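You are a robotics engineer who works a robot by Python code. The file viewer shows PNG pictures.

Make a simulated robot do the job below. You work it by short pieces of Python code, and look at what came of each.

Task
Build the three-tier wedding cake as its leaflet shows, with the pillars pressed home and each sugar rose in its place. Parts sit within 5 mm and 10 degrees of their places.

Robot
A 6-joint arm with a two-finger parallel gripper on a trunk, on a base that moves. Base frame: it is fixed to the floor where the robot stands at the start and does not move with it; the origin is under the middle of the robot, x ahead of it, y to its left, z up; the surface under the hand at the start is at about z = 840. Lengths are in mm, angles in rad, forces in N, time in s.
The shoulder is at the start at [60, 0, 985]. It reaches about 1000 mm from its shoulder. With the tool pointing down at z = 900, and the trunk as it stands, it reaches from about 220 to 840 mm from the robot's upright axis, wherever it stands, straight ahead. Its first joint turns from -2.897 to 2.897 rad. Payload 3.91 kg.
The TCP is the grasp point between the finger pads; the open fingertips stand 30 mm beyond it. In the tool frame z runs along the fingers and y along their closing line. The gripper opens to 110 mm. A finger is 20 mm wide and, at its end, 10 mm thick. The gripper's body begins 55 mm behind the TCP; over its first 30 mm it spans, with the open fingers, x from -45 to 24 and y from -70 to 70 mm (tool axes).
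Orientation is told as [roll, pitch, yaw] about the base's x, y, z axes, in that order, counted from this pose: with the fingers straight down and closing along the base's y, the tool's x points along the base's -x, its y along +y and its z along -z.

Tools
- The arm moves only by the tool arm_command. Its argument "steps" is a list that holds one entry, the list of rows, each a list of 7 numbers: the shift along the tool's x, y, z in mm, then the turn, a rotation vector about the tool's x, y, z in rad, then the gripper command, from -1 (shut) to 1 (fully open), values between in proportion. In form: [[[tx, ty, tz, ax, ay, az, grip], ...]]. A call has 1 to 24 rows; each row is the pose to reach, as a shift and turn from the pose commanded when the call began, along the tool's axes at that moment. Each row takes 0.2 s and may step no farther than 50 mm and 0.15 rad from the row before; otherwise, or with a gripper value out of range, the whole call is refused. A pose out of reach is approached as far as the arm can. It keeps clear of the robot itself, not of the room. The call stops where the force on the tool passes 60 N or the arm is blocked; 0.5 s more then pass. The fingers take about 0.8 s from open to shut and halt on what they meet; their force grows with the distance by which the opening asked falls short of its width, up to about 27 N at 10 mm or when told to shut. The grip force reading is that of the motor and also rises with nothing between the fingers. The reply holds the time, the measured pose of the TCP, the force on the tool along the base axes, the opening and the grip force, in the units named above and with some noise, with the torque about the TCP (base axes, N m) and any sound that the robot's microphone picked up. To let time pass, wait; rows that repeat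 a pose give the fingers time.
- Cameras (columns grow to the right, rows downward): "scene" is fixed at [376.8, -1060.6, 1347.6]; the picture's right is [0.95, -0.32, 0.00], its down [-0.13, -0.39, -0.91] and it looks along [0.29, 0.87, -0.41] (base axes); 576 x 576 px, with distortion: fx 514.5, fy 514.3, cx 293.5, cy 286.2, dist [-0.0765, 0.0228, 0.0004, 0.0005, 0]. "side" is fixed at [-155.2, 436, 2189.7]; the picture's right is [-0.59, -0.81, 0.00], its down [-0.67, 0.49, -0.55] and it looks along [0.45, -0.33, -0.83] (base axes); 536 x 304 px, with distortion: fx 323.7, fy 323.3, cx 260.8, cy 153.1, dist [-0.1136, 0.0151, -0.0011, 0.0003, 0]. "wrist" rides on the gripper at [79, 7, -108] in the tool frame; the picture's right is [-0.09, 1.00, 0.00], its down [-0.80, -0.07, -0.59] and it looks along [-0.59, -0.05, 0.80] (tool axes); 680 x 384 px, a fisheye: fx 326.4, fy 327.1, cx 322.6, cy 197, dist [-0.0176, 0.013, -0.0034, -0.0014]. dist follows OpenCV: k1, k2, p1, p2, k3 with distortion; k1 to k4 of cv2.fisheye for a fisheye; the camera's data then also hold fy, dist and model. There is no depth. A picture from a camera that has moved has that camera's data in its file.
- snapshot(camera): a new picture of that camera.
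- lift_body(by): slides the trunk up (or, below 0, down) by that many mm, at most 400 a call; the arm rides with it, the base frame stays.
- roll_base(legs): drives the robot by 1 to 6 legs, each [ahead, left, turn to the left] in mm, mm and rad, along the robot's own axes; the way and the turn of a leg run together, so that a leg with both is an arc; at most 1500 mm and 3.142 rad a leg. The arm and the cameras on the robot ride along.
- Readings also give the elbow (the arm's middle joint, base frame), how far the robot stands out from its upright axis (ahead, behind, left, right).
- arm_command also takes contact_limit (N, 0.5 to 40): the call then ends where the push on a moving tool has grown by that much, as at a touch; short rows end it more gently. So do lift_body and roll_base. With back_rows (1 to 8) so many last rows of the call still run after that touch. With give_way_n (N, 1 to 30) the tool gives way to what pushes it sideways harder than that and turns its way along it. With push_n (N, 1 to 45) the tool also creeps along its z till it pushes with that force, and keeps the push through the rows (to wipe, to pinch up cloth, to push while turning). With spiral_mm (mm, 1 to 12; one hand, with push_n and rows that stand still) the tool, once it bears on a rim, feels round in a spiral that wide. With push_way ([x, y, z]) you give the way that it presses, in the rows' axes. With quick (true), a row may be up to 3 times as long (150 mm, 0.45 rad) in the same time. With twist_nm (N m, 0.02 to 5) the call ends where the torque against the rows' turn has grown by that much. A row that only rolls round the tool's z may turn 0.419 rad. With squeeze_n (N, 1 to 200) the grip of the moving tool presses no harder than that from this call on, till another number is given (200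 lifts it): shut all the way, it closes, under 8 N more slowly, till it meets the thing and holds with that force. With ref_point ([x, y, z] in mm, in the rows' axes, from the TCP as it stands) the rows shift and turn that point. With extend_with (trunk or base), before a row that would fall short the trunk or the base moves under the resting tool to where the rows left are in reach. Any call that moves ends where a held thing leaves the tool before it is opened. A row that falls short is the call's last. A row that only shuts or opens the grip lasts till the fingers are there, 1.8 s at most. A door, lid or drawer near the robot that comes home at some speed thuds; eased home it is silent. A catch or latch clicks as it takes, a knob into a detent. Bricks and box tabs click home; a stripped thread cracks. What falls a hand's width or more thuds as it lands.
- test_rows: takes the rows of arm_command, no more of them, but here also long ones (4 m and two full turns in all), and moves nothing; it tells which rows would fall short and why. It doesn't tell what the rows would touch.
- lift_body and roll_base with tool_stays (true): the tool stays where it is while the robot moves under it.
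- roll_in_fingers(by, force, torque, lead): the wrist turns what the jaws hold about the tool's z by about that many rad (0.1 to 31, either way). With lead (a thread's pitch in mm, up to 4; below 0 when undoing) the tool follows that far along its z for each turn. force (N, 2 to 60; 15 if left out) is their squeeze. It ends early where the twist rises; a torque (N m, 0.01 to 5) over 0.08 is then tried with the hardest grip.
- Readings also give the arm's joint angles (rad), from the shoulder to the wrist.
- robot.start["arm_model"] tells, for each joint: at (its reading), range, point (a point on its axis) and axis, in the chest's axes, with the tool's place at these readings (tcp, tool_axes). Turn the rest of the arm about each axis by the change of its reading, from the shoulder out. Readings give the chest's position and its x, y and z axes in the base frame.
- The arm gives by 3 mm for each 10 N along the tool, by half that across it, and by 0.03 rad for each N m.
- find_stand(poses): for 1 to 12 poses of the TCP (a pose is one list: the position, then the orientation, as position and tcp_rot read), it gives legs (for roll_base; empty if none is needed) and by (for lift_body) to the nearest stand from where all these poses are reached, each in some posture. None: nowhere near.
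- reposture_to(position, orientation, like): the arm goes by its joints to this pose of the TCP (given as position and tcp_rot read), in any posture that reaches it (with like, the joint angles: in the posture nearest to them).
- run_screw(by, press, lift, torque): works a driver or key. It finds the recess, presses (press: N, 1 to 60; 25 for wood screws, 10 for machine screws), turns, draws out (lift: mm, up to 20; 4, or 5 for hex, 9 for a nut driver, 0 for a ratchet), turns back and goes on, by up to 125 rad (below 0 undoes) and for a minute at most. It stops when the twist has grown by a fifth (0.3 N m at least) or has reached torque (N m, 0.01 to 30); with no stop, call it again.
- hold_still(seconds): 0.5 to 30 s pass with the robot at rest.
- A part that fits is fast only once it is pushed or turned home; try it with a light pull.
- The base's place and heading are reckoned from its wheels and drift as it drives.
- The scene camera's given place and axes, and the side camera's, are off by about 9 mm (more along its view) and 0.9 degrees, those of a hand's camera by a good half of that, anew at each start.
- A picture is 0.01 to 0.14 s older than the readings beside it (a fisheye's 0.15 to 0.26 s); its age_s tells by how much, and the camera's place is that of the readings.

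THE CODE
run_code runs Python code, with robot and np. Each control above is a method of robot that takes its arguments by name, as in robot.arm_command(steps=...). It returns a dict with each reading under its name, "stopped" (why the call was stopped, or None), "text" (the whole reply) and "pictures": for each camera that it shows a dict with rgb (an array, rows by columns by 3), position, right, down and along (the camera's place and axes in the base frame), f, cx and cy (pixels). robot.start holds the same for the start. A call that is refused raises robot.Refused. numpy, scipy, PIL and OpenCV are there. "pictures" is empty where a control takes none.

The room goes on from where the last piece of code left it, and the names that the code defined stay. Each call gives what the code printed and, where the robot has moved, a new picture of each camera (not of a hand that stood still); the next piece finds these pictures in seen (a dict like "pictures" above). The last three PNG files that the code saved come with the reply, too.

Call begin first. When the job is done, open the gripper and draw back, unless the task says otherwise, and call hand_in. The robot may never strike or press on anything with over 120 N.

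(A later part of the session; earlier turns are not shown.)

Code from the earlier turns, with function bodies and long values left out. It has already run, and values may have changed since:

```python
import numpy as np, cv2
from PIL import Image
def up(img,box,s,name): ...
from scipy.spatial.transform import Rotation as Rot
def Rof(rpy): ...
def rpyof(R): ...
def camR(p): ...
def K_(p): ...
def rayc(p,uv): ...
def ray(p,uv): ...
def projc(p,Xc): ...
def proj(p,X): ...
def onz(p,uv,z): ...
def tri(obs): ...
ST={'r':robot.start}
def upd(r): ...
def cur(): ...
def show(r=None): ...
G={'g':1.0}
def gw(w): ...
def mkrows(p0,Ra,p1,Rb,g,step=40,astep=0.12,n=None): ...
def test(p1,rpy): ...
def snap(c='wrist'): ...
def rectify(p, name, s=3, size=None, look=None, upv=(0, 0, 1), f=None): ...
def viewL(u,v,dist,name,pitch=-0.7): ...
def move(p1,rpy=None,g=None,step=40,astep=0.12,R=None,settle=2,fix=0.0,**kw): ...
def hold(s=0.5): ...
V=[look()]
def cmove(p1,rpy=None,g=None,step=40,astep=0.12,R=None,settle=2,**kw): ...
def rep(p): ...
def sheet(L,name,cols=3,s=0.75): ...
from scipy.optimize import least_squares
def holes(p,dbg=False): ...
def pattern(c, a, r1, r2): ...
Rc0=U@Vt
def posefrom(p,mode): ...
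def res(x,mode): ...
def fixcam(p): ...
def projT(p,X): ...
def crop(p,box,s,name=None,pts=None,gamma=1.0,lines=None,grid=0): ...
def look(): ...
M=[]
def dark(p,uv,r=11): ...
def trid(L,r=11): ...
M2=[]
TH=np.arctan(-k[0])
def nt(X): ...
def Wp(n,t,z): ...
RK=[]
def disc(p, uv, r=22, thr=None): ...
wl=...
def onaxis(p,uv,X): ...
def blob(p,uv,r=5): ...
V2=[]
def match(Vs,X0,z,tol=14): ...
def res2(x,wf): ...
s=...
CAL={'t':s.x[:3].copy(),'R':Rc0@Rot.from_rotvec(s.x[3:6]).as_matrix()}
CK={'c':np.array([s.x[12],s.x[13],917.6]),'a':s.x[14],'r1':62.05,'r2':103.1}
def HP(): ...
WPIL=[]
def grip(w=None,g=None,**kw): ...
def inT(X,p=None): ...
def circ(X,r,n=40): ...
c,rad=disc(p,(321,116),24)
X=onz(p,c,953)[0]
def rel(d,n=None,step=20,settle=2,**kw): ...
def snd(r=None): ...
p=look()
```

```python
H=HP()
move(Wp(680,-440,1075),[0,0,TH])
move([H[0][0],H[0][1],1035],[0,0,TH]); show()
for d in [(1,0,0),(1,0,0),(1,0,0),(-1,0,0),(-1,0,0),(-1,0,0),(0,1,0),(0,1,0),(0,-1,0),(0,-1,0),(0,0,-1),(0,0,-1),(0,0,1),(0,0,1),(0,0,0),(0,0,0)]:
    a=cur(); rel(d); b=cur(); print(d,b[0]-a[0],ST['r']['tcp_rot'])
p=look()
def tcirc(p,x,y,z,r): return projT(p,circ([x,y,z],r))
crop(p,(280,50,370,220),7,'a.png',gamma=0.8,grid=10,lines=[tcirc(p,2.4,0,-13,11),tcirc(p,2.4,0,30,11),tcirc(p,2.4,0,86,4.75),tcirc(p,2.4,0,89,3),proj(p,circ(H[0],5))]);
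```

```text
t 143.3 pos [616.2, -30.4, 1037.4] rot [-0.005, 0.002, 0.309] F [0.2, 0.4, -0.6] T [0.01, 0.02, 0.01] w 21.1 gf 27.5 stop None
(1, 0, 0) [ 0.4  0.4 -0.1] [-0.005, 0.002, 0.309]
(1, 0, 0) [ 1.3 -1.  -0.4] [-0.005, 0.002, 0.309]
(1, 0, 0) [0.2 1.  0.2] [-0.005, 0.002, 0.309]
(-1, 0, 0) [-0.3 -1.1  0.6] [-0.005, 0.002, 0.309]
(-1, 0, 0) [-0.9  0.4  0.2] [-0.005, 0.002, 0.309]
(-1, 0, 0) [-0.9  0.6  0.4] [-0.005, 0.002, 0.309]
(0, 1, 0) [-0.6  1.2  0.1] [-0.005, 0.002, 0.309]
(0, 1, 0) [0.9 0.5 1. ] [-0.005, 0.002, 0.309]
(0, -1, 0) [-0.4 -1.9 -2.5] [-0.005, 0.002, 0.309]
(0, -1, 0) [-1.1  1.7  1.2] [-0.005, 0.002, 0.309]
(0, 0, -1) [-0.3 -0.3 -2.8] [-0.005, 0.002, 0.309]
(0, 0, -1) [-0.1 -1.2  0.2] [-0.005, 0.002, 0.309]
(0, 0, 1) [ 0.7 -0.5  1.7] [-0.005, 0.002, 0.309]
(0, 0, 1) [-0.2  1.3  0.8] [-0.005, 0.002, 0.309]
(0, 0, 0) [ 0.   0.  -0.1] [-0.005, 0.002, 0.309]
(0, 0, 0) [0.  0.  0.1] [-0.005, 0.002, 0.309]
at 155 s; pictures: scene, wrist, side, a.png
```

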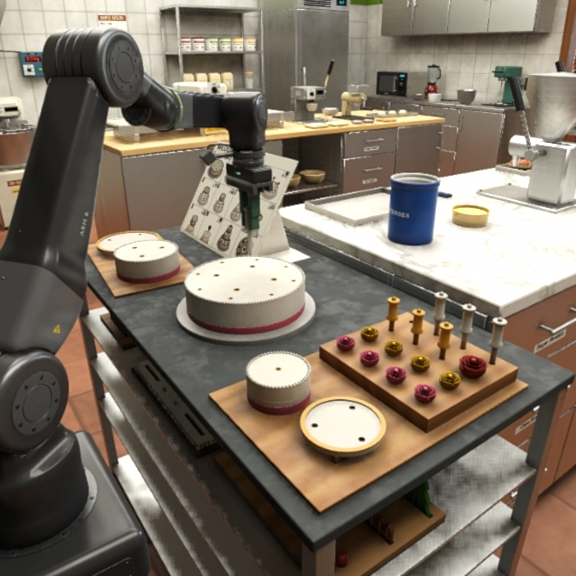

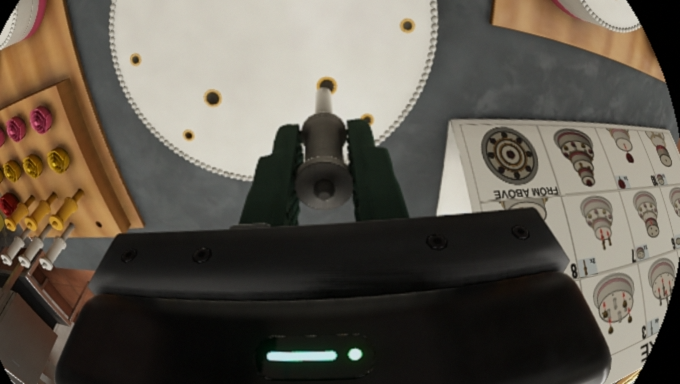

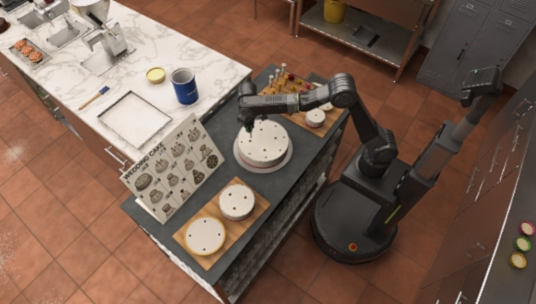

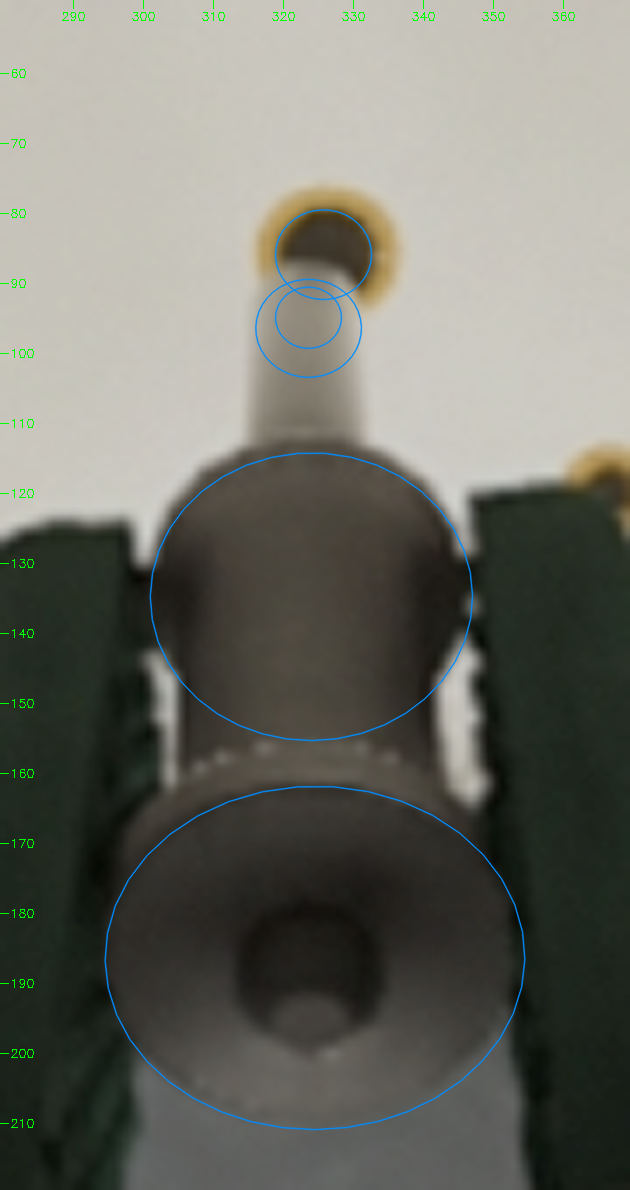

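```python
KF={'p':cur()[0],'R':cur()[1],'vp':0.5,'vr':0.0035**2}
def resync():
    KF['p'],KF['R']=cur(); KF['vp']=1.5; KF['vr']=0.004**2
def go(p1,rpy=None,g=None,step=40,astep=0.12,R=None,settle=2,n=None,free=True,**kw):
    if g is not None: G['g']=g
    p1=np.asarray(p1,float)
    keep=(R is None and rpy is None)
    Rb=R if R is not None else (KF['R'] if rpy is None else Rof(rpy))
    for it in range(8):
        p0,Ra=KF['p'],KF['R']
        rows=mkrows(p0,Ra,p1,Ra if keep else Rb,G['g'],step,astep,n)
        if keep:
            for w in rows: w[3:6]=[0.,0.,0.]
        more=len(rows)>24-settle
        rows=rows[:24-settle]; rows+= [rows[-1]]*settle
        r=upd(robot.arm_command(steps=[rows],**kw))
        if r['stopped']:
            print('STOPPED',r['stopped']); resync(); break
        d=np.array(rows[-1][:3]); a=np.linalg.norm(rows[-1][3:6])
        KF['p']=p0+Ra@d; KF['R']=Ra@Rot.from_rotvec(rows[-1][3:6]).as_matrix()
        KF['vp']+=(0.012*np.linalg.norm(d))**2+(3*a)**2+0.01; KF['vr']+=(0.01*a)**2+(1e-5*np.linalg.norm(d))**2
        if free:
            pm,Rm=cur()
            k=KF['vp']/(KF['vp']+0.5); KF['p']=KF['p']+k*(pm-KF['p']); KF['vp']*=1-k
            if not keep:
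                k=KF['vr']/(KF['vr']+0.0035**2); KF['R']=Rot.from_rotvec(k*Rot.from_matrix(Rm@KF['R'].T).as_rotvec()).as_matrix()@KF['R']; KF['vr']*=1-k
        if not more: break
    return r
def fine(p1,rpy=None,R=None,tol=0.6,tries=6,atol=0.0045,zt=1.5,**kw):
    p1=np.asarray(p1,float); Rb=R if R is not None else (Rof(rpy) if rpy is not None else None)
    go(p1,R=Rb,**kw)
    for i in range(tries):
        if ST['r']['stopped']: break
        pm,Rm=cur()
        aok=Rb is None or np.linalg.norm(Rot.from_matrix(Rm@Rb.T).as_rotvec()[:2])<atol
        if np.linalg.norm((pm-p1)[:2])<tol and abs(pm[2]-p1[2])<zt and aok and i>0: break
        q=p1.copy()
        if np.linalg.norm(q-KF['p'])<0.3: q[2]+=0.4*(-1)**i
        go(q,R=None if aok else Rb)
    return cur()[0]-p1
def cakefit(p,X0=None,tol=5,skip=()):
    X0=HP() if X0 is None else X0
    h=holes(p); X=onz(p,h[:,:2],X0[0,2]); D=[]
    for x in X:
        d=np.linalg.norm(X0-x,axis=1); j=d.argmin()
        if d[j]<tol and j not in skip: D.append(np.r_[j,(x-X0[j])[:2]])
    return np.array(D)
tipT=np.array([2.8,-0.3,91])
Rv=Rof([0,0,TH])
tgt=H[0]+[0,0,5]-Rv@tipT
print(fine(tgt,R=Rv)); show()
p=look(); print(cakefit(p))
print('tip',p['tcp']+p['R']@tipT-H[0])
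crop(p,(290,60,360,130),12,'a.png',gamma=0.8,grid=10,lines=[tcirc(p,2.8,-0.3,89,4.75),proj(p,circ(H[0],5)),proj(p,circ(H[0],7.5))]);
```

```text
[ 0.288 -0.039  0.2  ]
t 157.4 pos [618.8, -27.1, 1013.8] rot [0.001, 0.0, 0.299] F [-0.1, -0.8, -0.5] T [0.0, -0.05, -0.02] w 21.1 gf 26.7 stop None
[[ 5.    -0.603 -0.591]
 [ 9.    -0.422 -1.064]
 [ 3.    -0.445 -1.069]
 [10.    -0.308 -1.154]]
tip [0.156 0.06  5.2  ]
at 158 s; pictures: scene, wrist, side, a.png
```

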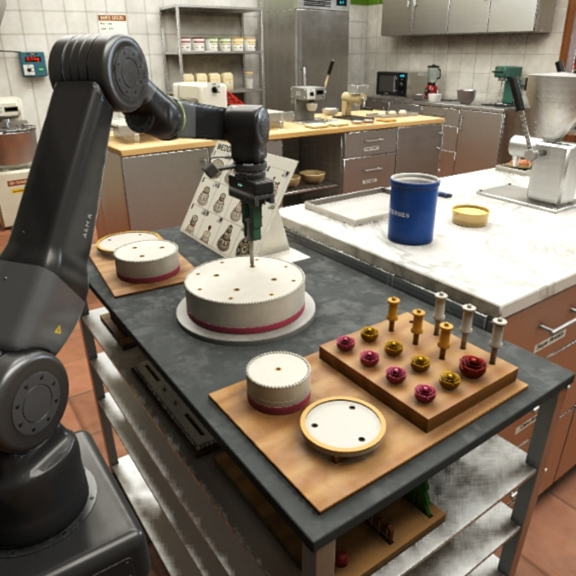

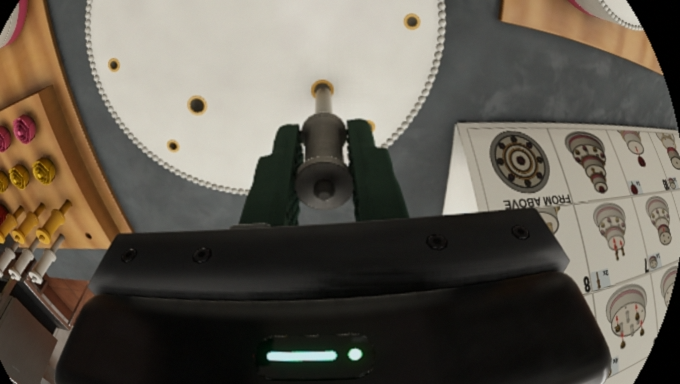

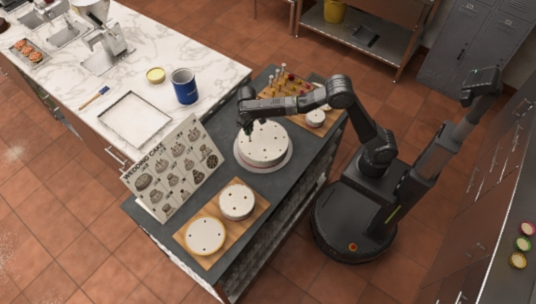

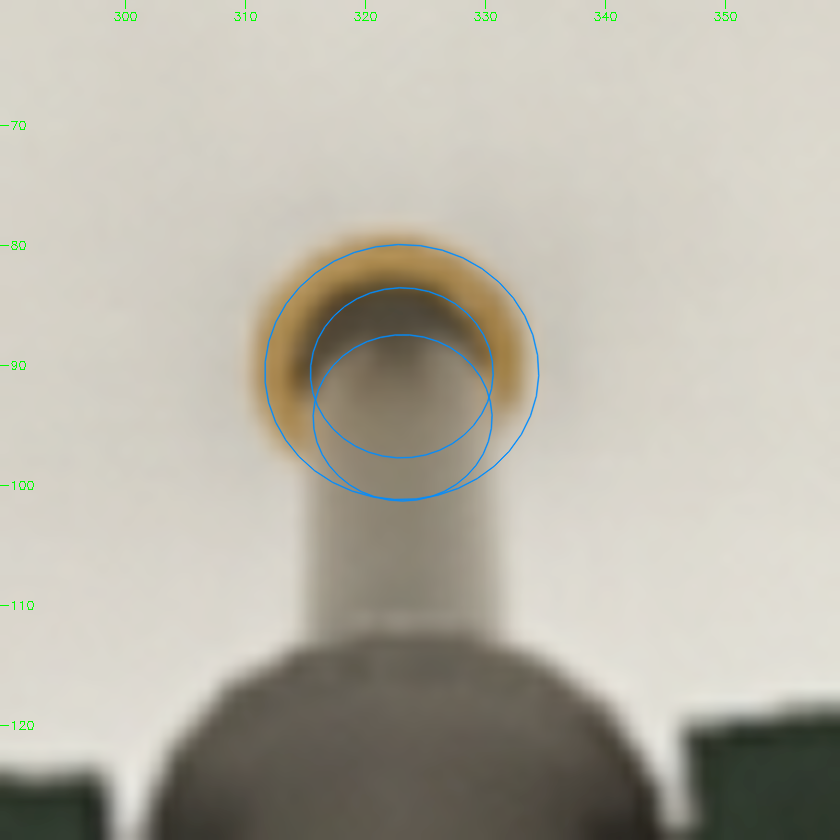

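```python
tgt=H[0]+[-0.45,-1.0,3]-p['R']@tipT
print(fine(tgt))
r=go(tgt+[0,0,-20],step=3,contact_limit=4,free=False); show(); snd()
print(cur()[0]-tgt)
```

```text
[ 0.306  0.26  -0.9  ]
t 161.3 pos [617.6, -30.1, 990.1] rot [0.005, -0.002, 0.3] F [0.2, 2.5, 0.8] T [0.18, 0.0, -0.01] w 21.1 gf 27.5 stop None
   extra {'mean force': [0.2, 1.99, 0.93], "joints allow a turn about the tool's z of": [2.269, -3.491]}
[ -0.494  -1.94  -21.5  ]
at 161 s; pictures: scene, wrist, side
```

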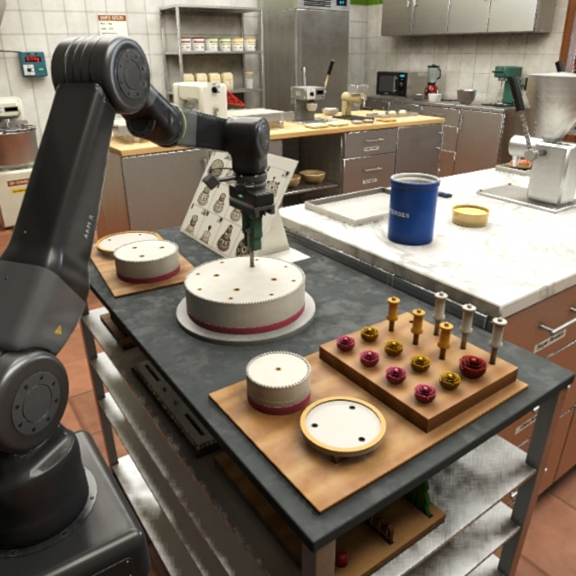

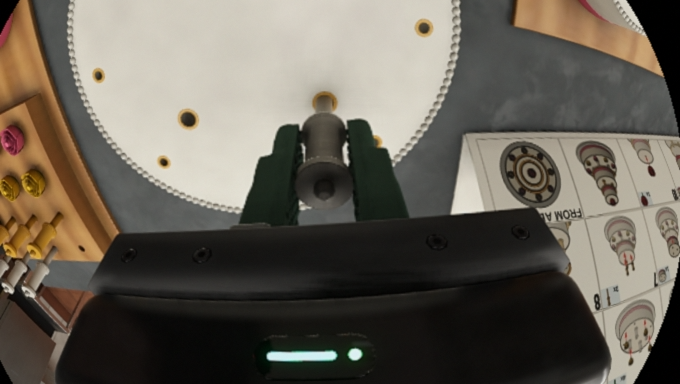

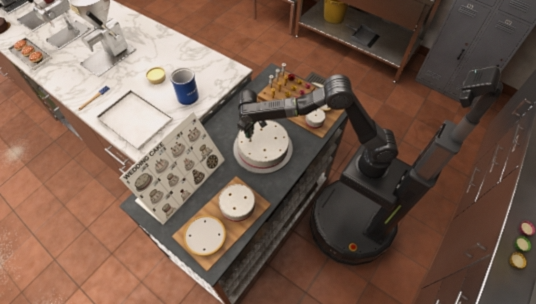

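```python
xy=tgt[:2]+[0,0.5]
for z in (975,962,956,953,951):
    r=go([*xy,z],step=3,contact_limit=8,free=False); show(); snd()
    if r['stopped']: break
```

```text
t 163.1 pos [617.0, -29.3, 975.0] rot [0.003, -0.006, 0.297] F [2.8, 1.8, 0.9] T [0.11, -0.07, 0.0] w 21.1 gf 27.2 stop None
   extra {'mean force': [1.82, 1.56, 1.35], "joints allow a turn about the tool's z of": [2.269, -3.491]}
t 164.7 pos [619.0, -29.3, 962.8] rot [0.002, 0.0, 0.301] F [0.2, -0.2, -0.4] T [0.01, 0.0, -0.02] w 21.1 gf 26.0 stop None
   extra {'mean force': [0.22, 0.16, -0.28], "joints allow a turn about the tool's z of": [2.269, -3.491]}
t 165.7 pos [618.8, -28.9, 956.4] rot [0.004, -0.002, 0.301] F [-1.2, 1.6, -0.4] T [0.06, 0.01, 0.0] w 21.1 gf 26.7 stop None
   extra {'mean force': [0.1, 1.28, 0.25], "joints allow a turn about the tool's z of": [2.269, -3.491]}
t 166.5 pos [618.6, -27.9, 953.3] rot [0.004, -0.002, 0.301] F [-0.1, 2.6, 0.7] T [0.08, 0.03, 0.01] w 21.1 gf 26.9 stop None
   extra {'mean force': [-0.51, 2.05, 1.14], "joints allow a turn about the tool's z of": [2.269, -3.491]}
t 167.4 pos [619.4, -27.8, 951.7] rot [0.001, -0.003, 0.301] F [-1.5, 2.5, 1.0] T [0.05, -0.08, -0.01] w 21.1 gf 27.5 stop None
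   extra {'mean force': [-1.11, 1.8, 0.01], "joints allow a turn about the tool's z of": [2.269, -3.491], 'heard': 'snap'}
at 167 s; pictures: scene, wrist, side
```

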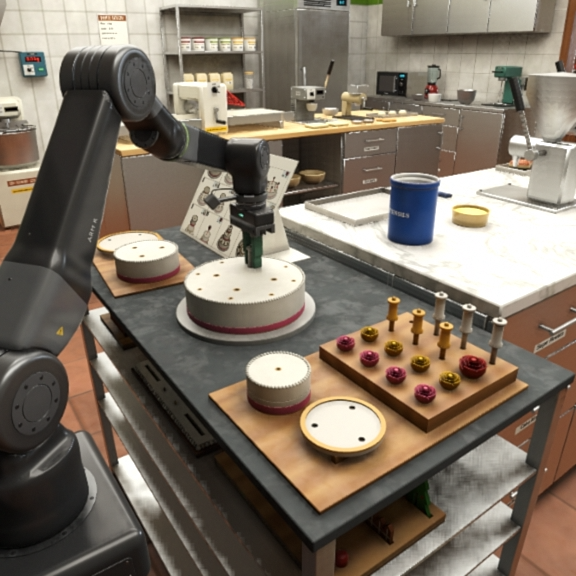

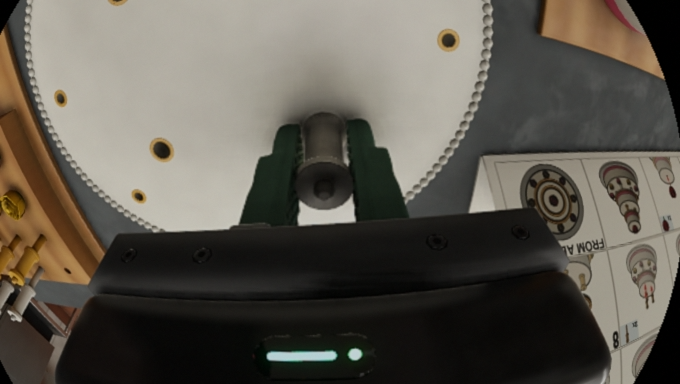

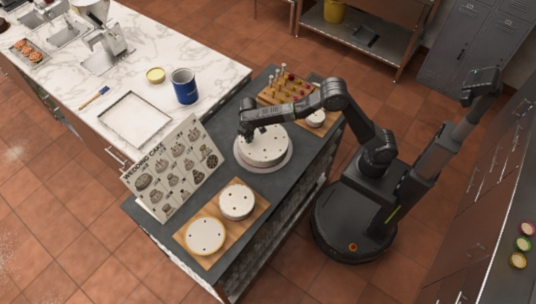

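```python
xy=KF['p'][:2]+[0,0.5]
r=go([*xy,946],step=1,contact_limit=8,free=False); show(); snd()
hold(); show(); snd()
z=cur()[0][2]
for i in range(4):
    rel([0,0,1.0]); show(); snd()
    if ST['r']['mean force'][2]<-2.5: break
```

```text
STOPPED stopped in row 6: the force on the tool changed by as much as was asked; the commanded pose now lies on the row's line, as far along as the tool got
t 169.2 pos [619.3, -27.8, 951.7] rot [0.001, -0.005, 0.299] F [-0.3, 1.8, 0.4] T [0.01, -0.02, -0.02] w 21.1 gf 27.3 stop stopped in row 6: the force on the tool changed by as much as was asked; the commanded pose now lies on the row's line, as far along as the tool got
   extra {"joints allow a turn about the tool's z of": [2.269, -3.491], 'stopped in row 6': "the force on the tool changed by as much as was asked; the commanded pose now lies on the row's line, as far along as the tool got"}
t 169.7 pos [619.3, -27.9, 951.7] rot [0.002, -0.005, 0.299] F [3.0, 6.8, 0.5] T [-0.07, -0.23, 0.01] w 21.1 gf 27.4 stop None
   extra {'mean force': [2.31, 4.07, -0.05]}
t 170.3 pos [619.3, -27.9, 951.7] rot [0.002, -0.005, 0.299] F [2.9, 4.9, -0.7] T [-0.06, -0.19, 0.01] w 21.1 gf 27.3 stop None
   extra {'mean force': [2.84, 5.56, -0.19], "joints allow a turn about the tool's z of": [2.269, -3.491]}
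t 171.0 pos [619.3, -27.9, 951.7] rot [0.002, -0.003, 0.299] F [1.6, 5.7, -3.5] T [-0.05, -0.25, -0.03] w 21.1 gf 27.3 stop None
   extra {'mean force': [2.42, 6.43, -4.35], "joints allow a turn about the tool's z of": [2.269, -3.491]}
at 171 s; pictures: scene, wrist, side
```

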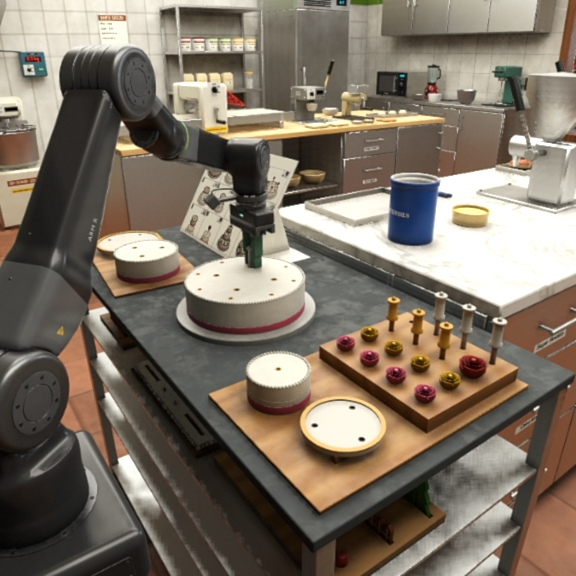

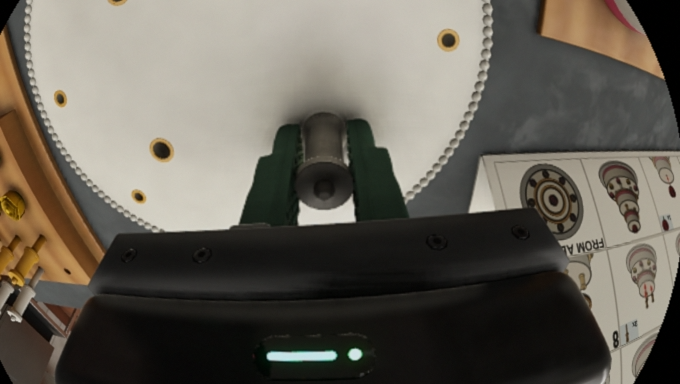

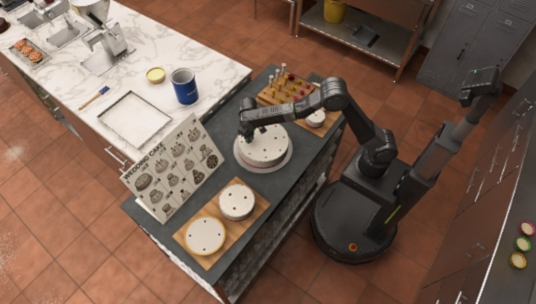

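```python
grip(44); show(); resync()
go(cur()[0]+[0,0,100],step=25); p=look()
print(cakefit(p))
def capfind(p,X,r=26):
    uv=proj(p,X)[0]; c,rad=disc(p,uv,r); return onz(p,c,X[2])[0],rad
def pick_pillar(X,ztcp,yaw=None,zh=1010,find=capfind):
    yaw=TH if yaw is None else yaw
    go([X[0],X[1],1060],[0,0,yaw],g=gw(44))
    fine([X[0],X[1],zh],[0,0,yaw],tol=1.2)
    p=look(); Y,rad=find(p,X); print('cap',nt(Y),Y-X,rad)
    assert np.linalg.norm(Y-X)<3
    print(fine([Y[0],Y[1],ztcp],step=20,tol=0.7,zt=0.7))
    grip(g=-1); show(); pg=cur()
    assert 18<ST['r']['gripper_width']<24
    go(KF['p']+[0,0,80],step=12,free=False); show(); snd()
    return Y,pg
X=WPIL[1].copy(); X[2]=953
Y,pg=pick_pillar(X,940.3)
print('in tool',(Y-pg[0])@pg[1])
H=HP()
go(Wp(680,-440,1085))
fine(H[3]+[0,0,112],R=Rv,tol=1.5)
p=look(); print(cakefit(p))
o=(Y-pg[0])@pg[1]
crop(p,(280,50,370,220),7,'a.png',gamma=0.8,grid=10,lines=[tcirc(p,o[0],-0.3,o[2],11),tcirc(p,o[0],-0.3,o[2]+45,11),tcirc(p,o[0]+0.4,-0.3,o[2]+102,4.75),proj(p,circ(H[3],5))]);
```

```text
t 172.7 pos [619.8, -27.6, 951.7] rot [0.001, -0.002, 0.299] F [-0.1, -0.7, 0.2] T [0.02, 0.0, 0.01] w 43.7 gf 0.1 stop None
[[ 5.    -0.619 -0.464]
 [ 9.    -0.726  0.471]
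 [ 3.    -0.915  0.036]
 [ 4.    -0.929 -0.532]
 [10.    -1.111  0.142]]
cap [ 735.441 -599.722  953.   ] [-0.352 -0.761  0.   ] 18.185817873963178
[ 0.545  0.236 -0.7  ]
t 185.0 pos [881.6, -352.1, 940.1] rot [0.0, 0.002, 0.306] F [1.1, -0.4, 0.1] T [-0.01, 0.03, 0.03] w 20.5 gf 27.1 stop None
t 187.0 pos [881.2, -353.2, 1019.1] rot [0.0, 0.002, 0.306] F [0.6, -0.1, -0.2] T [0.06, -0.01, 0.01] w 20.5 gf 27.5 stop None
   extra {'mean force': [0.33, 0.39, -0.01], "joints allow a turn about the tool's z of": [2.967, -2.967]}
in tool [  0.677  -0.252 -12.899]
[[ 5.    -0.593 -0.368]
 [ 9.    -0.705 -0.467]
 [ 4.     0.728  1.087]]
at 193 s; pictures: scene, wrist, side, a.png
```

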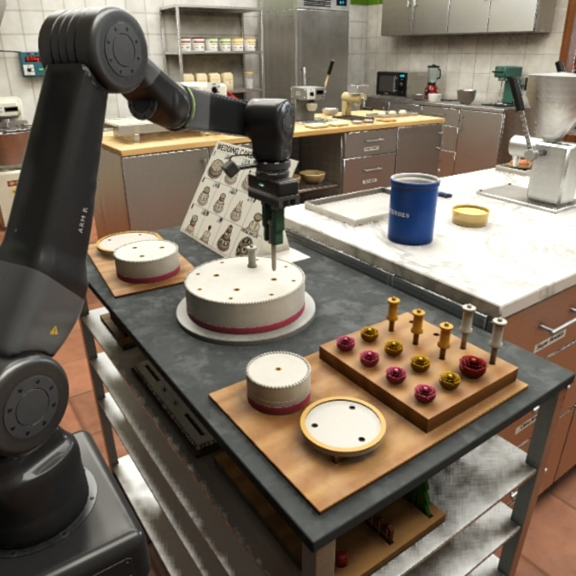

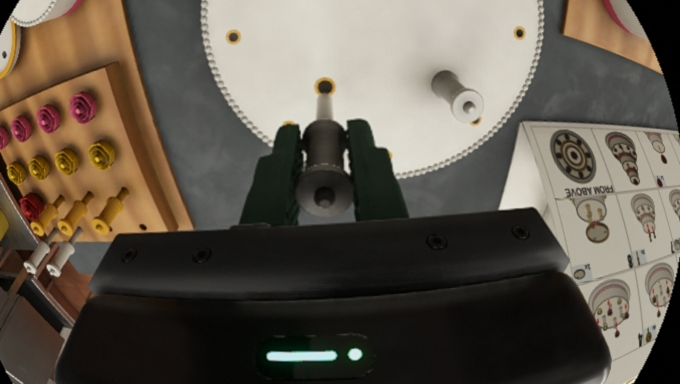

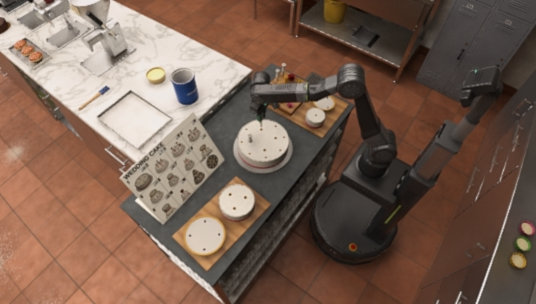

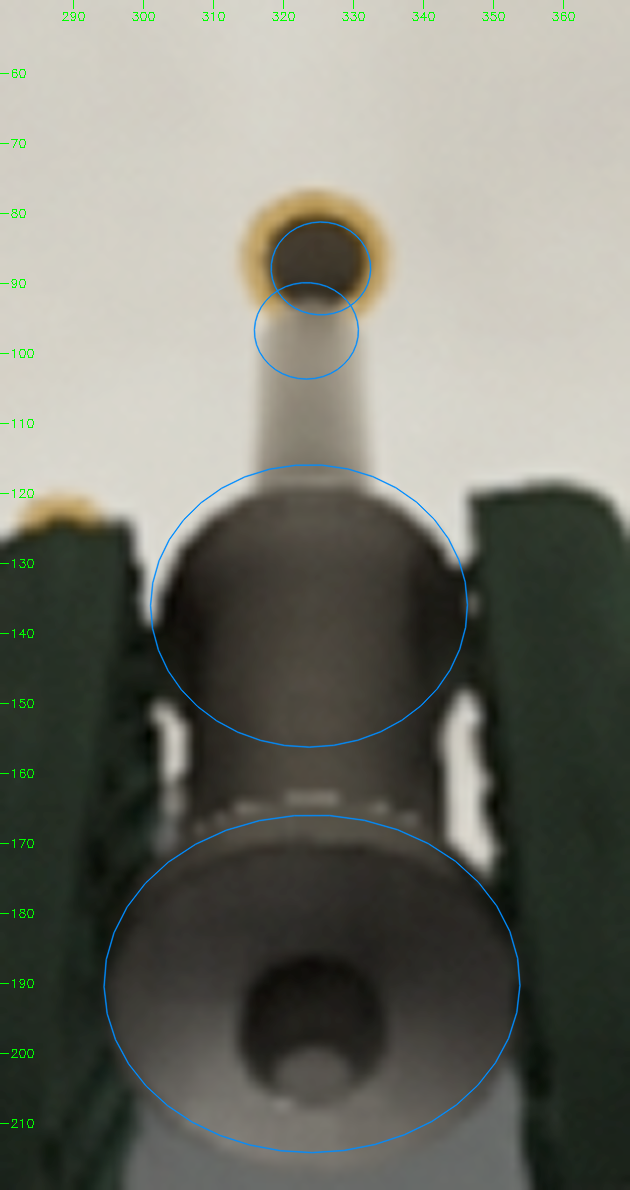

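```python
def inhand_pillar(p,zf=32,ch=2):
    im=p['rgb'][...,ch].astype(float); pts=[]
    for c in list(range(308,314))+list(range(335,341)):
        col=im[105:140,c]; hi=np.median(col[:3]); lo=np.percentile(col,15); th=(hi+lo)/2
        i=np.argmax(col<th)
        if i>0: pts.append((c,105+i-1+(col[i-1]-th)/(col[i-1]-col[i])))
    pts=np.array(pts)
    d=rayc(p,pts)@CAL['R'].T; Q=CAL['t']+d*((zf-CAL['t'][2])/d[:,2])[:,None]
    s=least_squares(lambda x:np.linalg.norm(Q[:,:2]-x,axis=1)-11,[0,0],loss='soft_l1',f_scale=0.3)
    return s.x,np.abs(s.fun).max()
def insert(hole,tipT,home,Rg,lim=8,pull=True,zsteps=None):
    tgt=hole+[0,0,4]-Rg@tipT
    fine(tgt,R=Rg,tol=0.8)
    p=look(); D=cakefit(p); print('cake resid',D.tolist())
    return p,tgt
def press(xy,z0,zhome,lim=8):
    r=go([*xy,z0-16],step=3,contact_limit=4,free=False); show(); snd()
    if r['stopped']: return False
    heard=False
    for z in (zhome+22,zhome+8,zhome+3,zhome-4):
        F=np.array(ST['r'].get('mean force',[0,0,0]))
        xy=np.array(xy)+np.clip(0.2*F[:2],-0.7,0.7)
        r=go([*xy,z],step=3 if z>zhome+2 else 1.5,contact_limit=lim,free=False); show(); snd()
        heard|='snap' in str(r.get('heard',''))
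        if r['stopped']: break
    print('heard snap:',heard); return heard
_snd=snd
def snd(r=None):
    r=r or ST['r']; ex={k:r[k] for k in ('mean force','heard') if k in r}
    if ex: print('   ',ex)
def show(r=None):
    r=r or ST['r']
    print('t',r.get('clock'),'pos',r.get('position'),'rot',r.get('tcp_rot'),'F',r.get('force'),'T',r.get('wrist_torque'),'w',r.get('gripper_width'),'gf',r.get('grip_force'),'STOP' if r.get('stopped') else '')
xy,e=inhand_pillar(p); print(xy,e)
CK['c'][:2]+=[-0.6,-0.4]; H=HP()
tipT=np.array([xy[0]+0.2,xy[1],91])
tgt=H[3]+[0,0,5]-Rv@tipT
print(fine(tgt,R=Rv,tol=0.8)); p=look(); print(cakefit(p),p['tcp']+p['R']@tipT-H[3])
crop(p,(290,60,360,130),12,'a.png',gamma=0.8,grid=10,lines=[tcirc(p,tipT[0],tipT[1],89,4.75),proj(p,circ(H[3],5)),proj(p,circ(H[3],7.5))]);
ok=press(tgt[:2],tgt[2],951.7)
```

```text
[-0.76 -0.18] 0.08843541534499089
[-0.519  0.091  0.4  ]
[[ 5.    -0.206  1.498]
 [ 9.    -0.649  1.571]] [-0.72   0.124  5.399]
t 199.2 pos [641.6, -112.8, 997.3] rot [0.001, 0.002, 0.304] F [1.0, 0.0, -0.2] T [0.01, 0.01, -0.01] w 20.5 gf 26.9 
    {'mean force': [-0.05, -0.07, -0.33]}
t 201.4 pos [639.2, -111.8, 973.2] rot [0.0, 0.0, 0.304] F [1.1, 0.4, -0.6] T [0.06, -0.08, -0.01] w 20.5 gf 27.3 
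    {'mean force': [0.82, 0.18, -0.6]}
t 203.0 pos [641.0, -114.3, 959.5] rot [0.001, 0.002, 0.304] F [0.2, 0.9, 0.0] T [0.0, -0.04, 0.01] w 20.5 gf 27.0 
    {'mean force': [-0.29, 0.35, -0.15]}
t 204.0 pos [640.6, -112.9, 954.0] rot [0.001, 0.002, 0.304] F [0.7, -0.5, 0.6] T [-0.04, 0.0, -0.02] w 20.5 gf 26.5 
    {'mean force': [-0.23, -0.19, 0.0]}
t 205.6 pos [641.7, -112.8, 948.6] rot [0.0, 0.0, 0.304] F [1.2, -1.3, 2.4] T [-0.03, -0.03, 0.03] w 20.5 gf 26.8 
    {'mean force': [1.04, -0.28, 1.95], 'heard': 'snap'}
heard snap: True
at 206 s; pictures: scene, wrist, side, a.png
```

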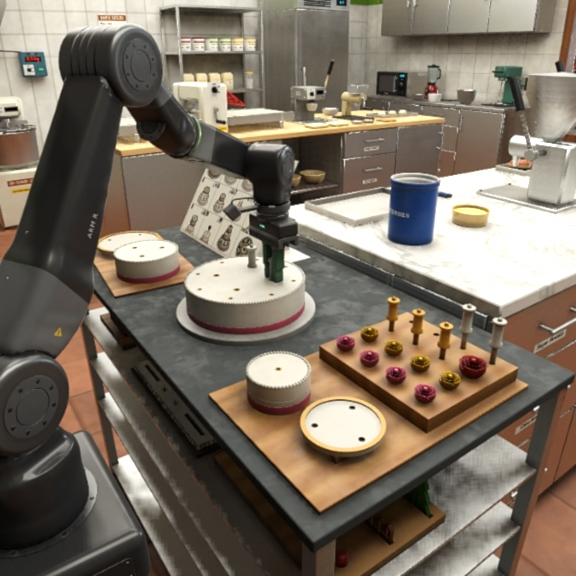

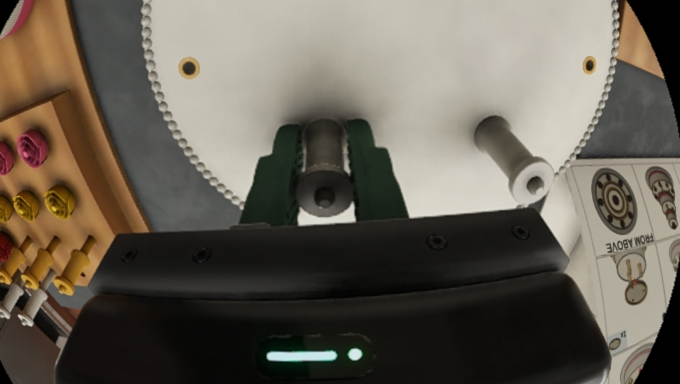

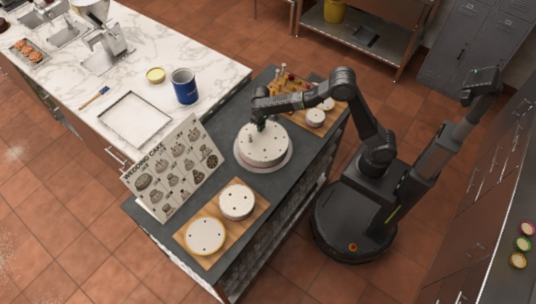

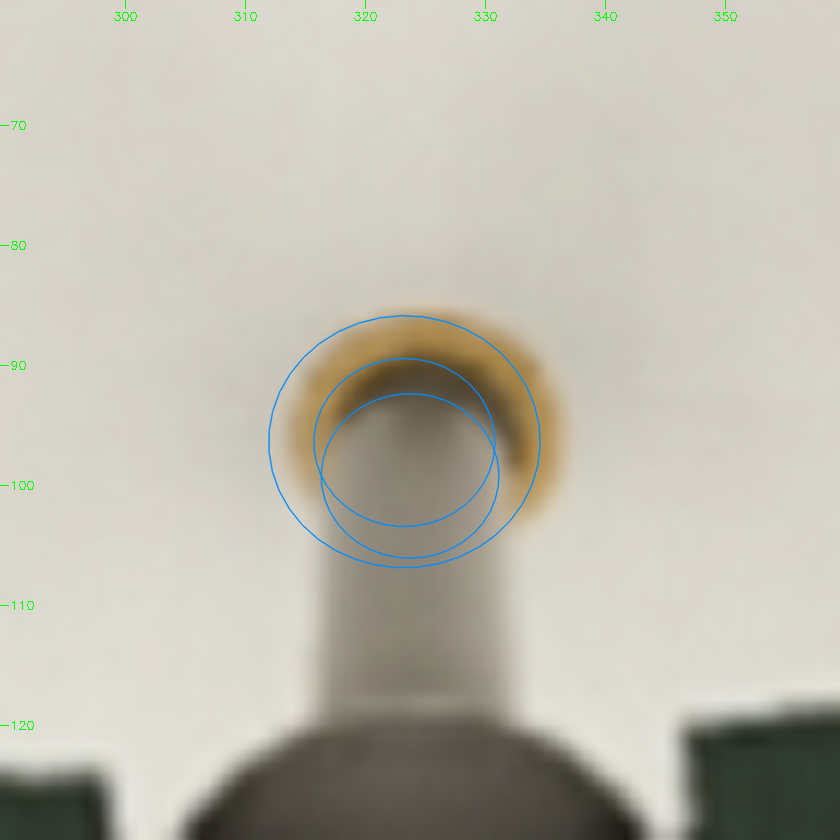

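```python
def confirm():
    r=go(KF['p']+[0,0,-4],step=1,contact_limit=6,free=False); show()
    for i in range(5):
        rel([0,0,1.0]); f=ST['r']['mean force']
        if f[2]<-2.0: break
    print('pull',f,cur()[0]); return f[2]<-2
def release(w=44,up=100):
    grip(w); resync(); go(cur()[0]+[0,0,up],step=25)
print(confirm()); release()
def do_white(i,j):
    X=WPIL[i].copy(); X[2]=953
    Y,pg=pick_pillar(X,941.5); print('in tool',(Y-pg[0])@pg[1])
    H=HP()
    go(Wp(660,-440,1090))
    go([H[j][0],H[j][1],1080],R=Rv)
    fine(H[j]+[0,0,115],tol=1.5)
    p=look(); print(cakefit(p).tolist())
    xy,e=inhand_pillar(p); print('inhand',xy,e); assert e<0.6
    tipT=np.array([xy[0]+0.2,xy[1],91])
    tgt=H[j]+[0,0,5]-Rv@tipT
    fine(tgt,R=Rv,tol=0.8); p=look(); print(cakefit(p).tolist(),p['tcp']+p['R']@tipT-H[j])
    crop(p,(290,60,360,130),10,'a.png',gamma=0.8,grid=10,lines=[tcirc(p,tipT[0],tipT[1],89,4.75),proj(p,circ(H[j],5)),proj(p,circ(H[j],7.5))]);
    return press(tgt[:2],tgt[2],950.0)
CK['c'][:2]+=[0,0.4]
ok=do_white(2,1)
```

```text
STOPPED stopped in row 4: the force on the tool changed by as much as was asked; the commanded pose now lies on the row's line, as far along as the tool got
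t 206.9 pos [641.8, -112.8, 948.6] rot [0.0, 0.002, 0.307] F [-1.4, -1.3, 0.3] T [-0.03, -0.03, -0.02] w 20.5 gf 26.6 STOP
pull [-2.04, -0.64, -2.39] [ 641.8 -112.8  948.6]
True
cap [ 735.682 -660.279  953.   ] [-0.204 -1.095  0.   ] 18.26441241104166
[-0.082  0.654 -0.6  ]
t 219.3 pos [899.3, -410.0, 941.2] rot [0.003, 0.0, 0.3] F [-0.3, 0.8, 0.3] T [-0.04, 0.01, 0.05] w 21.1 gf 27.0 
t 221.2 pos [900.2, -410.6, 1021.7] rot [0.001, 0.0, 0.3] F [0.4, 0.8, -0.8] T [0.02, -0.03, -0.01] w 21.0 gf 26.6 
    {'mean force': [-0.03, -0.07, 0.03]}
in tool [ -0.003  -0.232 -11.801]
[[7.0, 0.6245659507573009, 0.05469715135237152], [6.0, 0.5219832480397599, -0.005443853630438866], [8.0, 0.5477031740903158, 0.346667679349423], [2.0, 0.34079939524963265, 0.2524738191255267], [5.0, 0.39427411517544897, -0.0243202685937689], [9.0, 0.17632839818986668, 0.42776981451737583]]
inhand [ 0.882 -0.264] 0.10091892591786333
[[7.0, 0.7412458489982896, 0.159659292325685], [6.0, 0.680773207843913, 0.13005532406098297], [8.0, 0.6732909016474196, 0.3183114337778079], [2.0, 0.5620314943628273, 0.3279113946447296], [5.0, 0.5939212487844543, 0.06956122024853073], [9.0, 0.35152662702762427, 0.4733204296899487]] [0.487 0.601 5.099]
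t 233.0 pos [532.9, -52.5, 999.0] rot [-0.003, -0.002, 0.302] F [0.4, -0.8, 1.0] T [-0.13, -0.08, 0.0] w 21.0 gf 27.0 
    {'mean force': [0.59, -1.39, 0.11]}
t 235.4 pos [533.0, -53.8, 973.4] rot [-0.003, -0.002, 0.302] F [1.2, -2.1, 1.0] T [-0.16, -0.08, -0.02] w 21.0 gf 26.8 
    {'mean force': [0.77, -1.92, 0.64]}
t 237.0 pos [532.8, -52.2, 959.3] rot [0.0, 0.001, 0.301] F [-0.5, -0.2, 0.9] T [-0.05, -0.02, -0.04] w 21.0 gf 27.1 
    {'mean force': [0.48, -1.06, 0.28]}
t 238.0 pos [533.8, -53.2, 954.5] rot [0.0, 0.001, 0.301] F [-0.1, -0.4, -0.6] T [-0.03, -0.03, -0.02] w 21.0 gf 26.6 
    {'mean force': [0.59, -0.76, -0.15]}
t 239.6 pos [533.3, -53.1, 950.0] rot [0.002, -0.001, 0.301] F [-0.7, -1.0, 6.6] T [-0.01, 0.02, -0.01] w 21.0 gf 26.8 
    {'mean force': [-0.75, -0.64, 6.82], 'heard': 'snap'}
heard snap: True
at 240 s; pictures: scene, wrist, side, a.png
```

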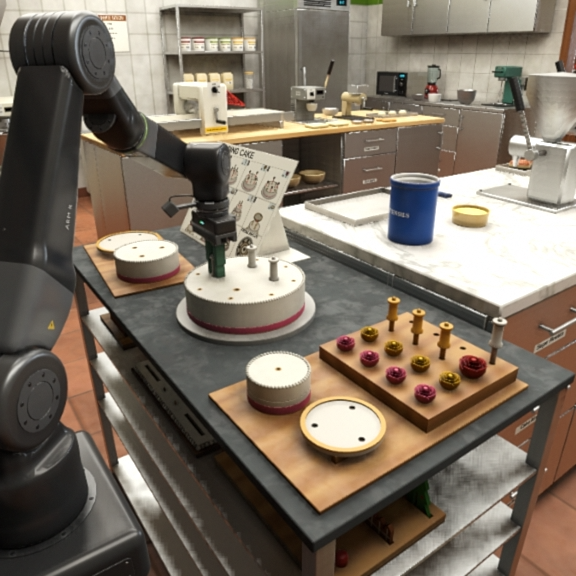

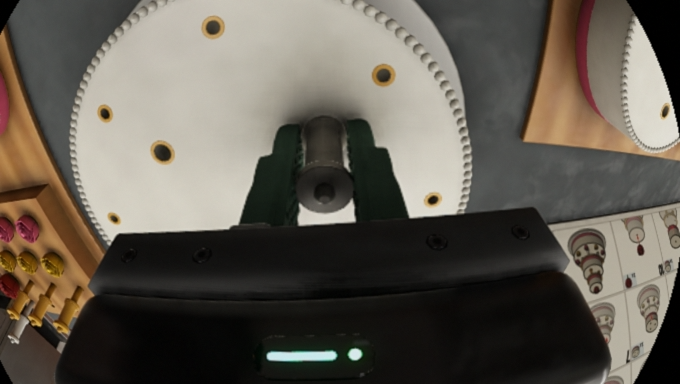

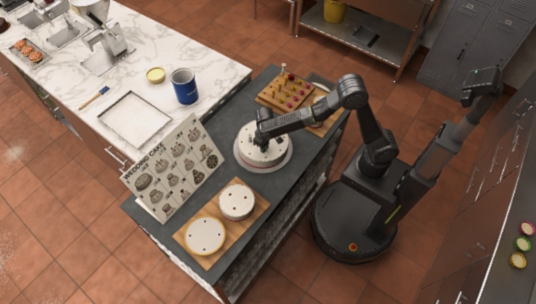

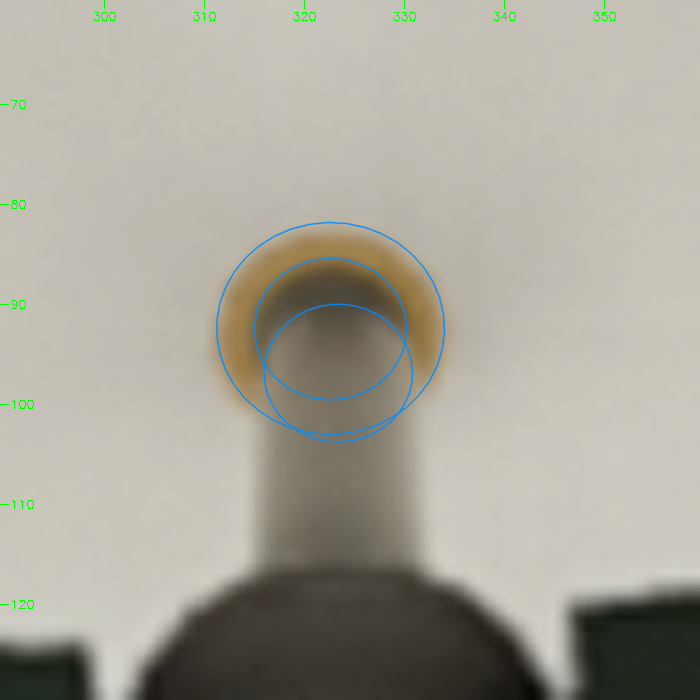

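```python
def pulltest(n=8):
    for i in range(n):
        rel([0,0,1.0]); f=ST['r']['mean force']
        if f[2]<-2.0: break
    print('pull',f,cur()[0]); return f[2]<-2
print(pulltest()); release()
CK['c'][:2]+=[0.4,0.1]
ok=do_white(3,2)
if ok: print(pulltest()); release()
```

```text
pull [-3.44, 0.83, -3.88] [533.3 -53.1 950. ]
True
cap [ 735.627 -719.712  953.   ] [-0.799 -0.486  0.   ] 18.185817873963178
[ 1.109 -1.112  0.6  ]
t 258.0 pos [919.0, -468.6, 940.9] rot [0.004, 0.001, 0.306] F [-0.3, 0.2, 0.1] T [0.02, 0.04, 0.02] w 21.0 gf 27.1 
t 259.9 pos [916.4, -468.3, 1020.3] rot [0.004, 0.001, 0.306] F [-0.2, -0.7, 0.1] T [0.02, 0.0, 0.01] w 21.0 gf 26.9 
    {'mean force': [-0.4, 0.12, 0.22]}
in tool [  1.347   2.16  -12.09 ]
[[6.0, -1.4404962258716978, -0.04356557518778459], [8.0, -1.2632687443709756, 0.0375320618774424], [5.0, -1.5407693263721285, 0.04506370730054243], [9.0, -1.6505959585065284, 0.10496489059943315]]
inhand [-0.212 -0.131] 0.05490836299470914
[[6.0, -1.0407953963053274, -0.6673591779904342], [8.0, -1.1289778101485126, 0.0667537091728434], [5.0, -1.4933742595757167, -0.8600276118693984], [9.0, -1.72838670624094, 0.16752993995038423]] [-1.204  1.204  4.201]
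t 273.8 pos [556.7, -138.7, 997.9] rot [-0.005, -0.003, 0.303] F [0.8, -0.9, -0.1] T [-0.11, -0.06, -0.03] w 20.9 gf 27.4 
    {'mean force': [1.09, -1.54, 0.25]}
t 276.2 pos [557.0, -137.2, 973.6] rot [-0.005, -0.001, 0.303] F [0.1, -1.7, 0.3] T [-0.09, -0.05, 0.0] w 20.9 gf 26.7 
    {'mean force': [0.12, -1.1, -0.32]}
t 277.8 pos [558.4, -137.0, 959.9] rot [-0.004, -0.001, 0.303] F [-0.5, -0.8, -0.8] T [-0.06, 0.01, -0.02] w 20.9 gf 27.7 
    {'mean force': [0.0, -1.08, 0.04]}
t 278.8 pos [557.9, -138.4, 954.9] rot [-0.004, -0.001, 0.303] F [-0.2, 0.0, -0.7] T [0.05, -0.01, -0.01] w 20.9 gf 27.1 
    {'mean force': [0.04, -0.43, 0.07]}
STOPPED stopped in row 6: the force on the tool changed by as much as was asked; the commanded pose now lies on the row's line, as far along as the tool got
t 280.6 pos [556.3, -138.6, 950.2] rot [0.0, -0.001, 0.305] F [-1.2, -2.0, 2.3] T [-0.07, 0.04, 0.0] w 20.9 gf 26.9 STOP
    {'heard': 'snap'}
heard snap: True
pull [2.2, -1.53, -3.41] [ 556.3 -138.6  950.2]
True
at 284 s; pictures: scene, wrist, side, a.png
```

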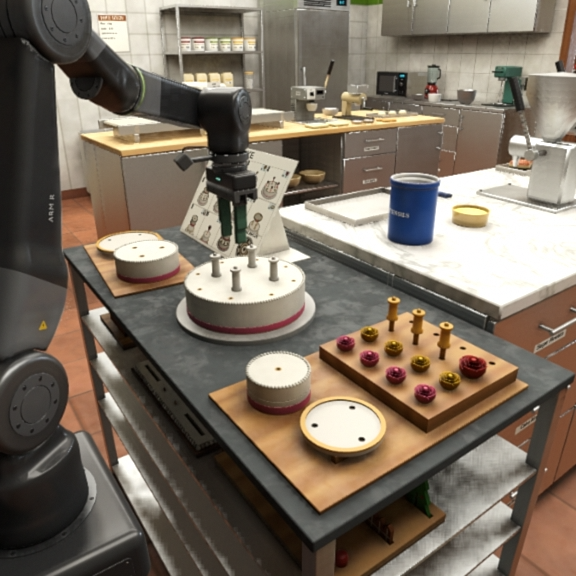

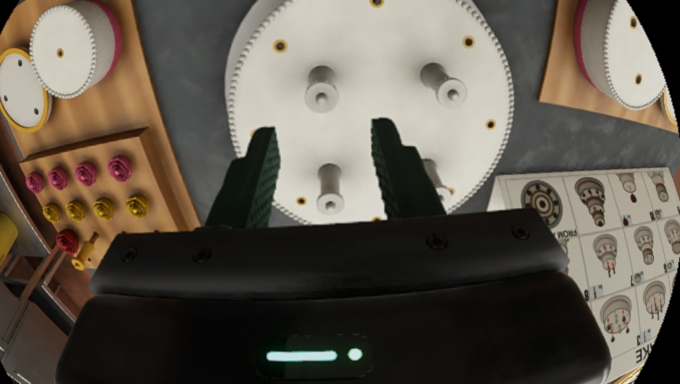

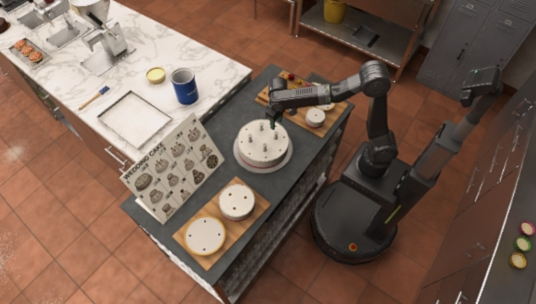

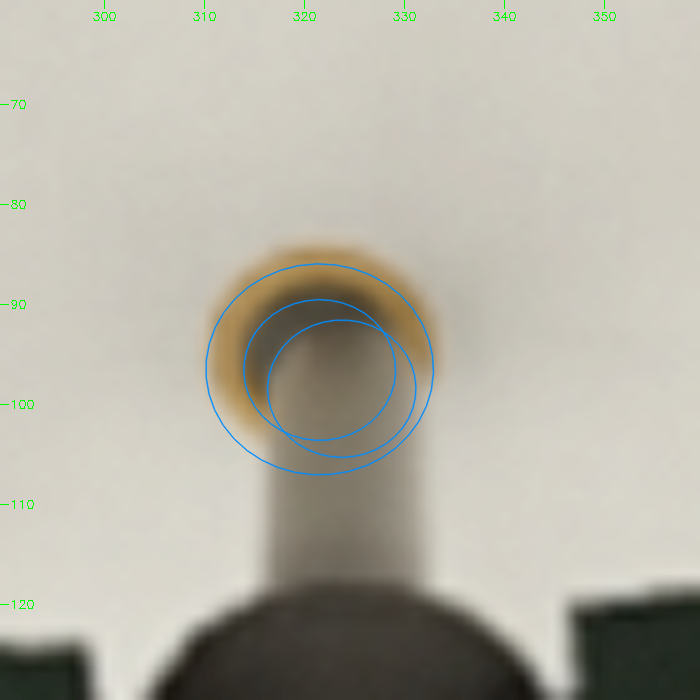

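```python
CK['c'][:2]+=[-0.4,0]
def rosefind(p,X,ztop):
    uv=proj(p,[X[0],X[1],ztop])[0]; c=blob(p,uv,6); c=blob(p,c,6); return onz(p,c,ztop)[0],c
def hover_rose(n,t,ztop=894.5,w=50):
    X=Wp(n,t,ztop)
    go([X[0],X[1],1030],R=Rv,g=gw(w))
    fine([X[0],X[1],955],R=Rv,tol=1.2)
    p=look(); Y,c=rosefind(p,X,ztop); print('rose',nt(Y),Y-X)
    return p,Y,c
p,Y,c=hover_rose(623.3,-539.6)
a=crop(p,(260,50,390,180),6,gamma=0.7,grid=10,pts=[c],lines=[proj(p,circ(Y+[0,0,-5],16))])
print(fine([Y[0],Y[1],907.5],step=15,tol=0.7,zt=0.7))
p=look(); Y2,c=rosefind(p,Y,894.5); print(Y2-Y)
b=crop(p,(260,80,390,210),6,gamma=0.7,grid=10,pts=[c],lines=[proj(p,circ(Y+[0,0,-5],16))])
Image.fromarray(np.hstack([a,b])).save('a.png')
crop(snap('scene'),(330,290,410,360),10,'b.png',gamma=0.8);
```

```text
rose [ 622.889 -540.631  894.5  ] [-0.084 -1.106  0.   ]
[-0.288 -0.519 -0.5  ]
[0.28  0.734 0.   ]
at 294 s; pictures: scene, wrist, side, a.png, b.png
```

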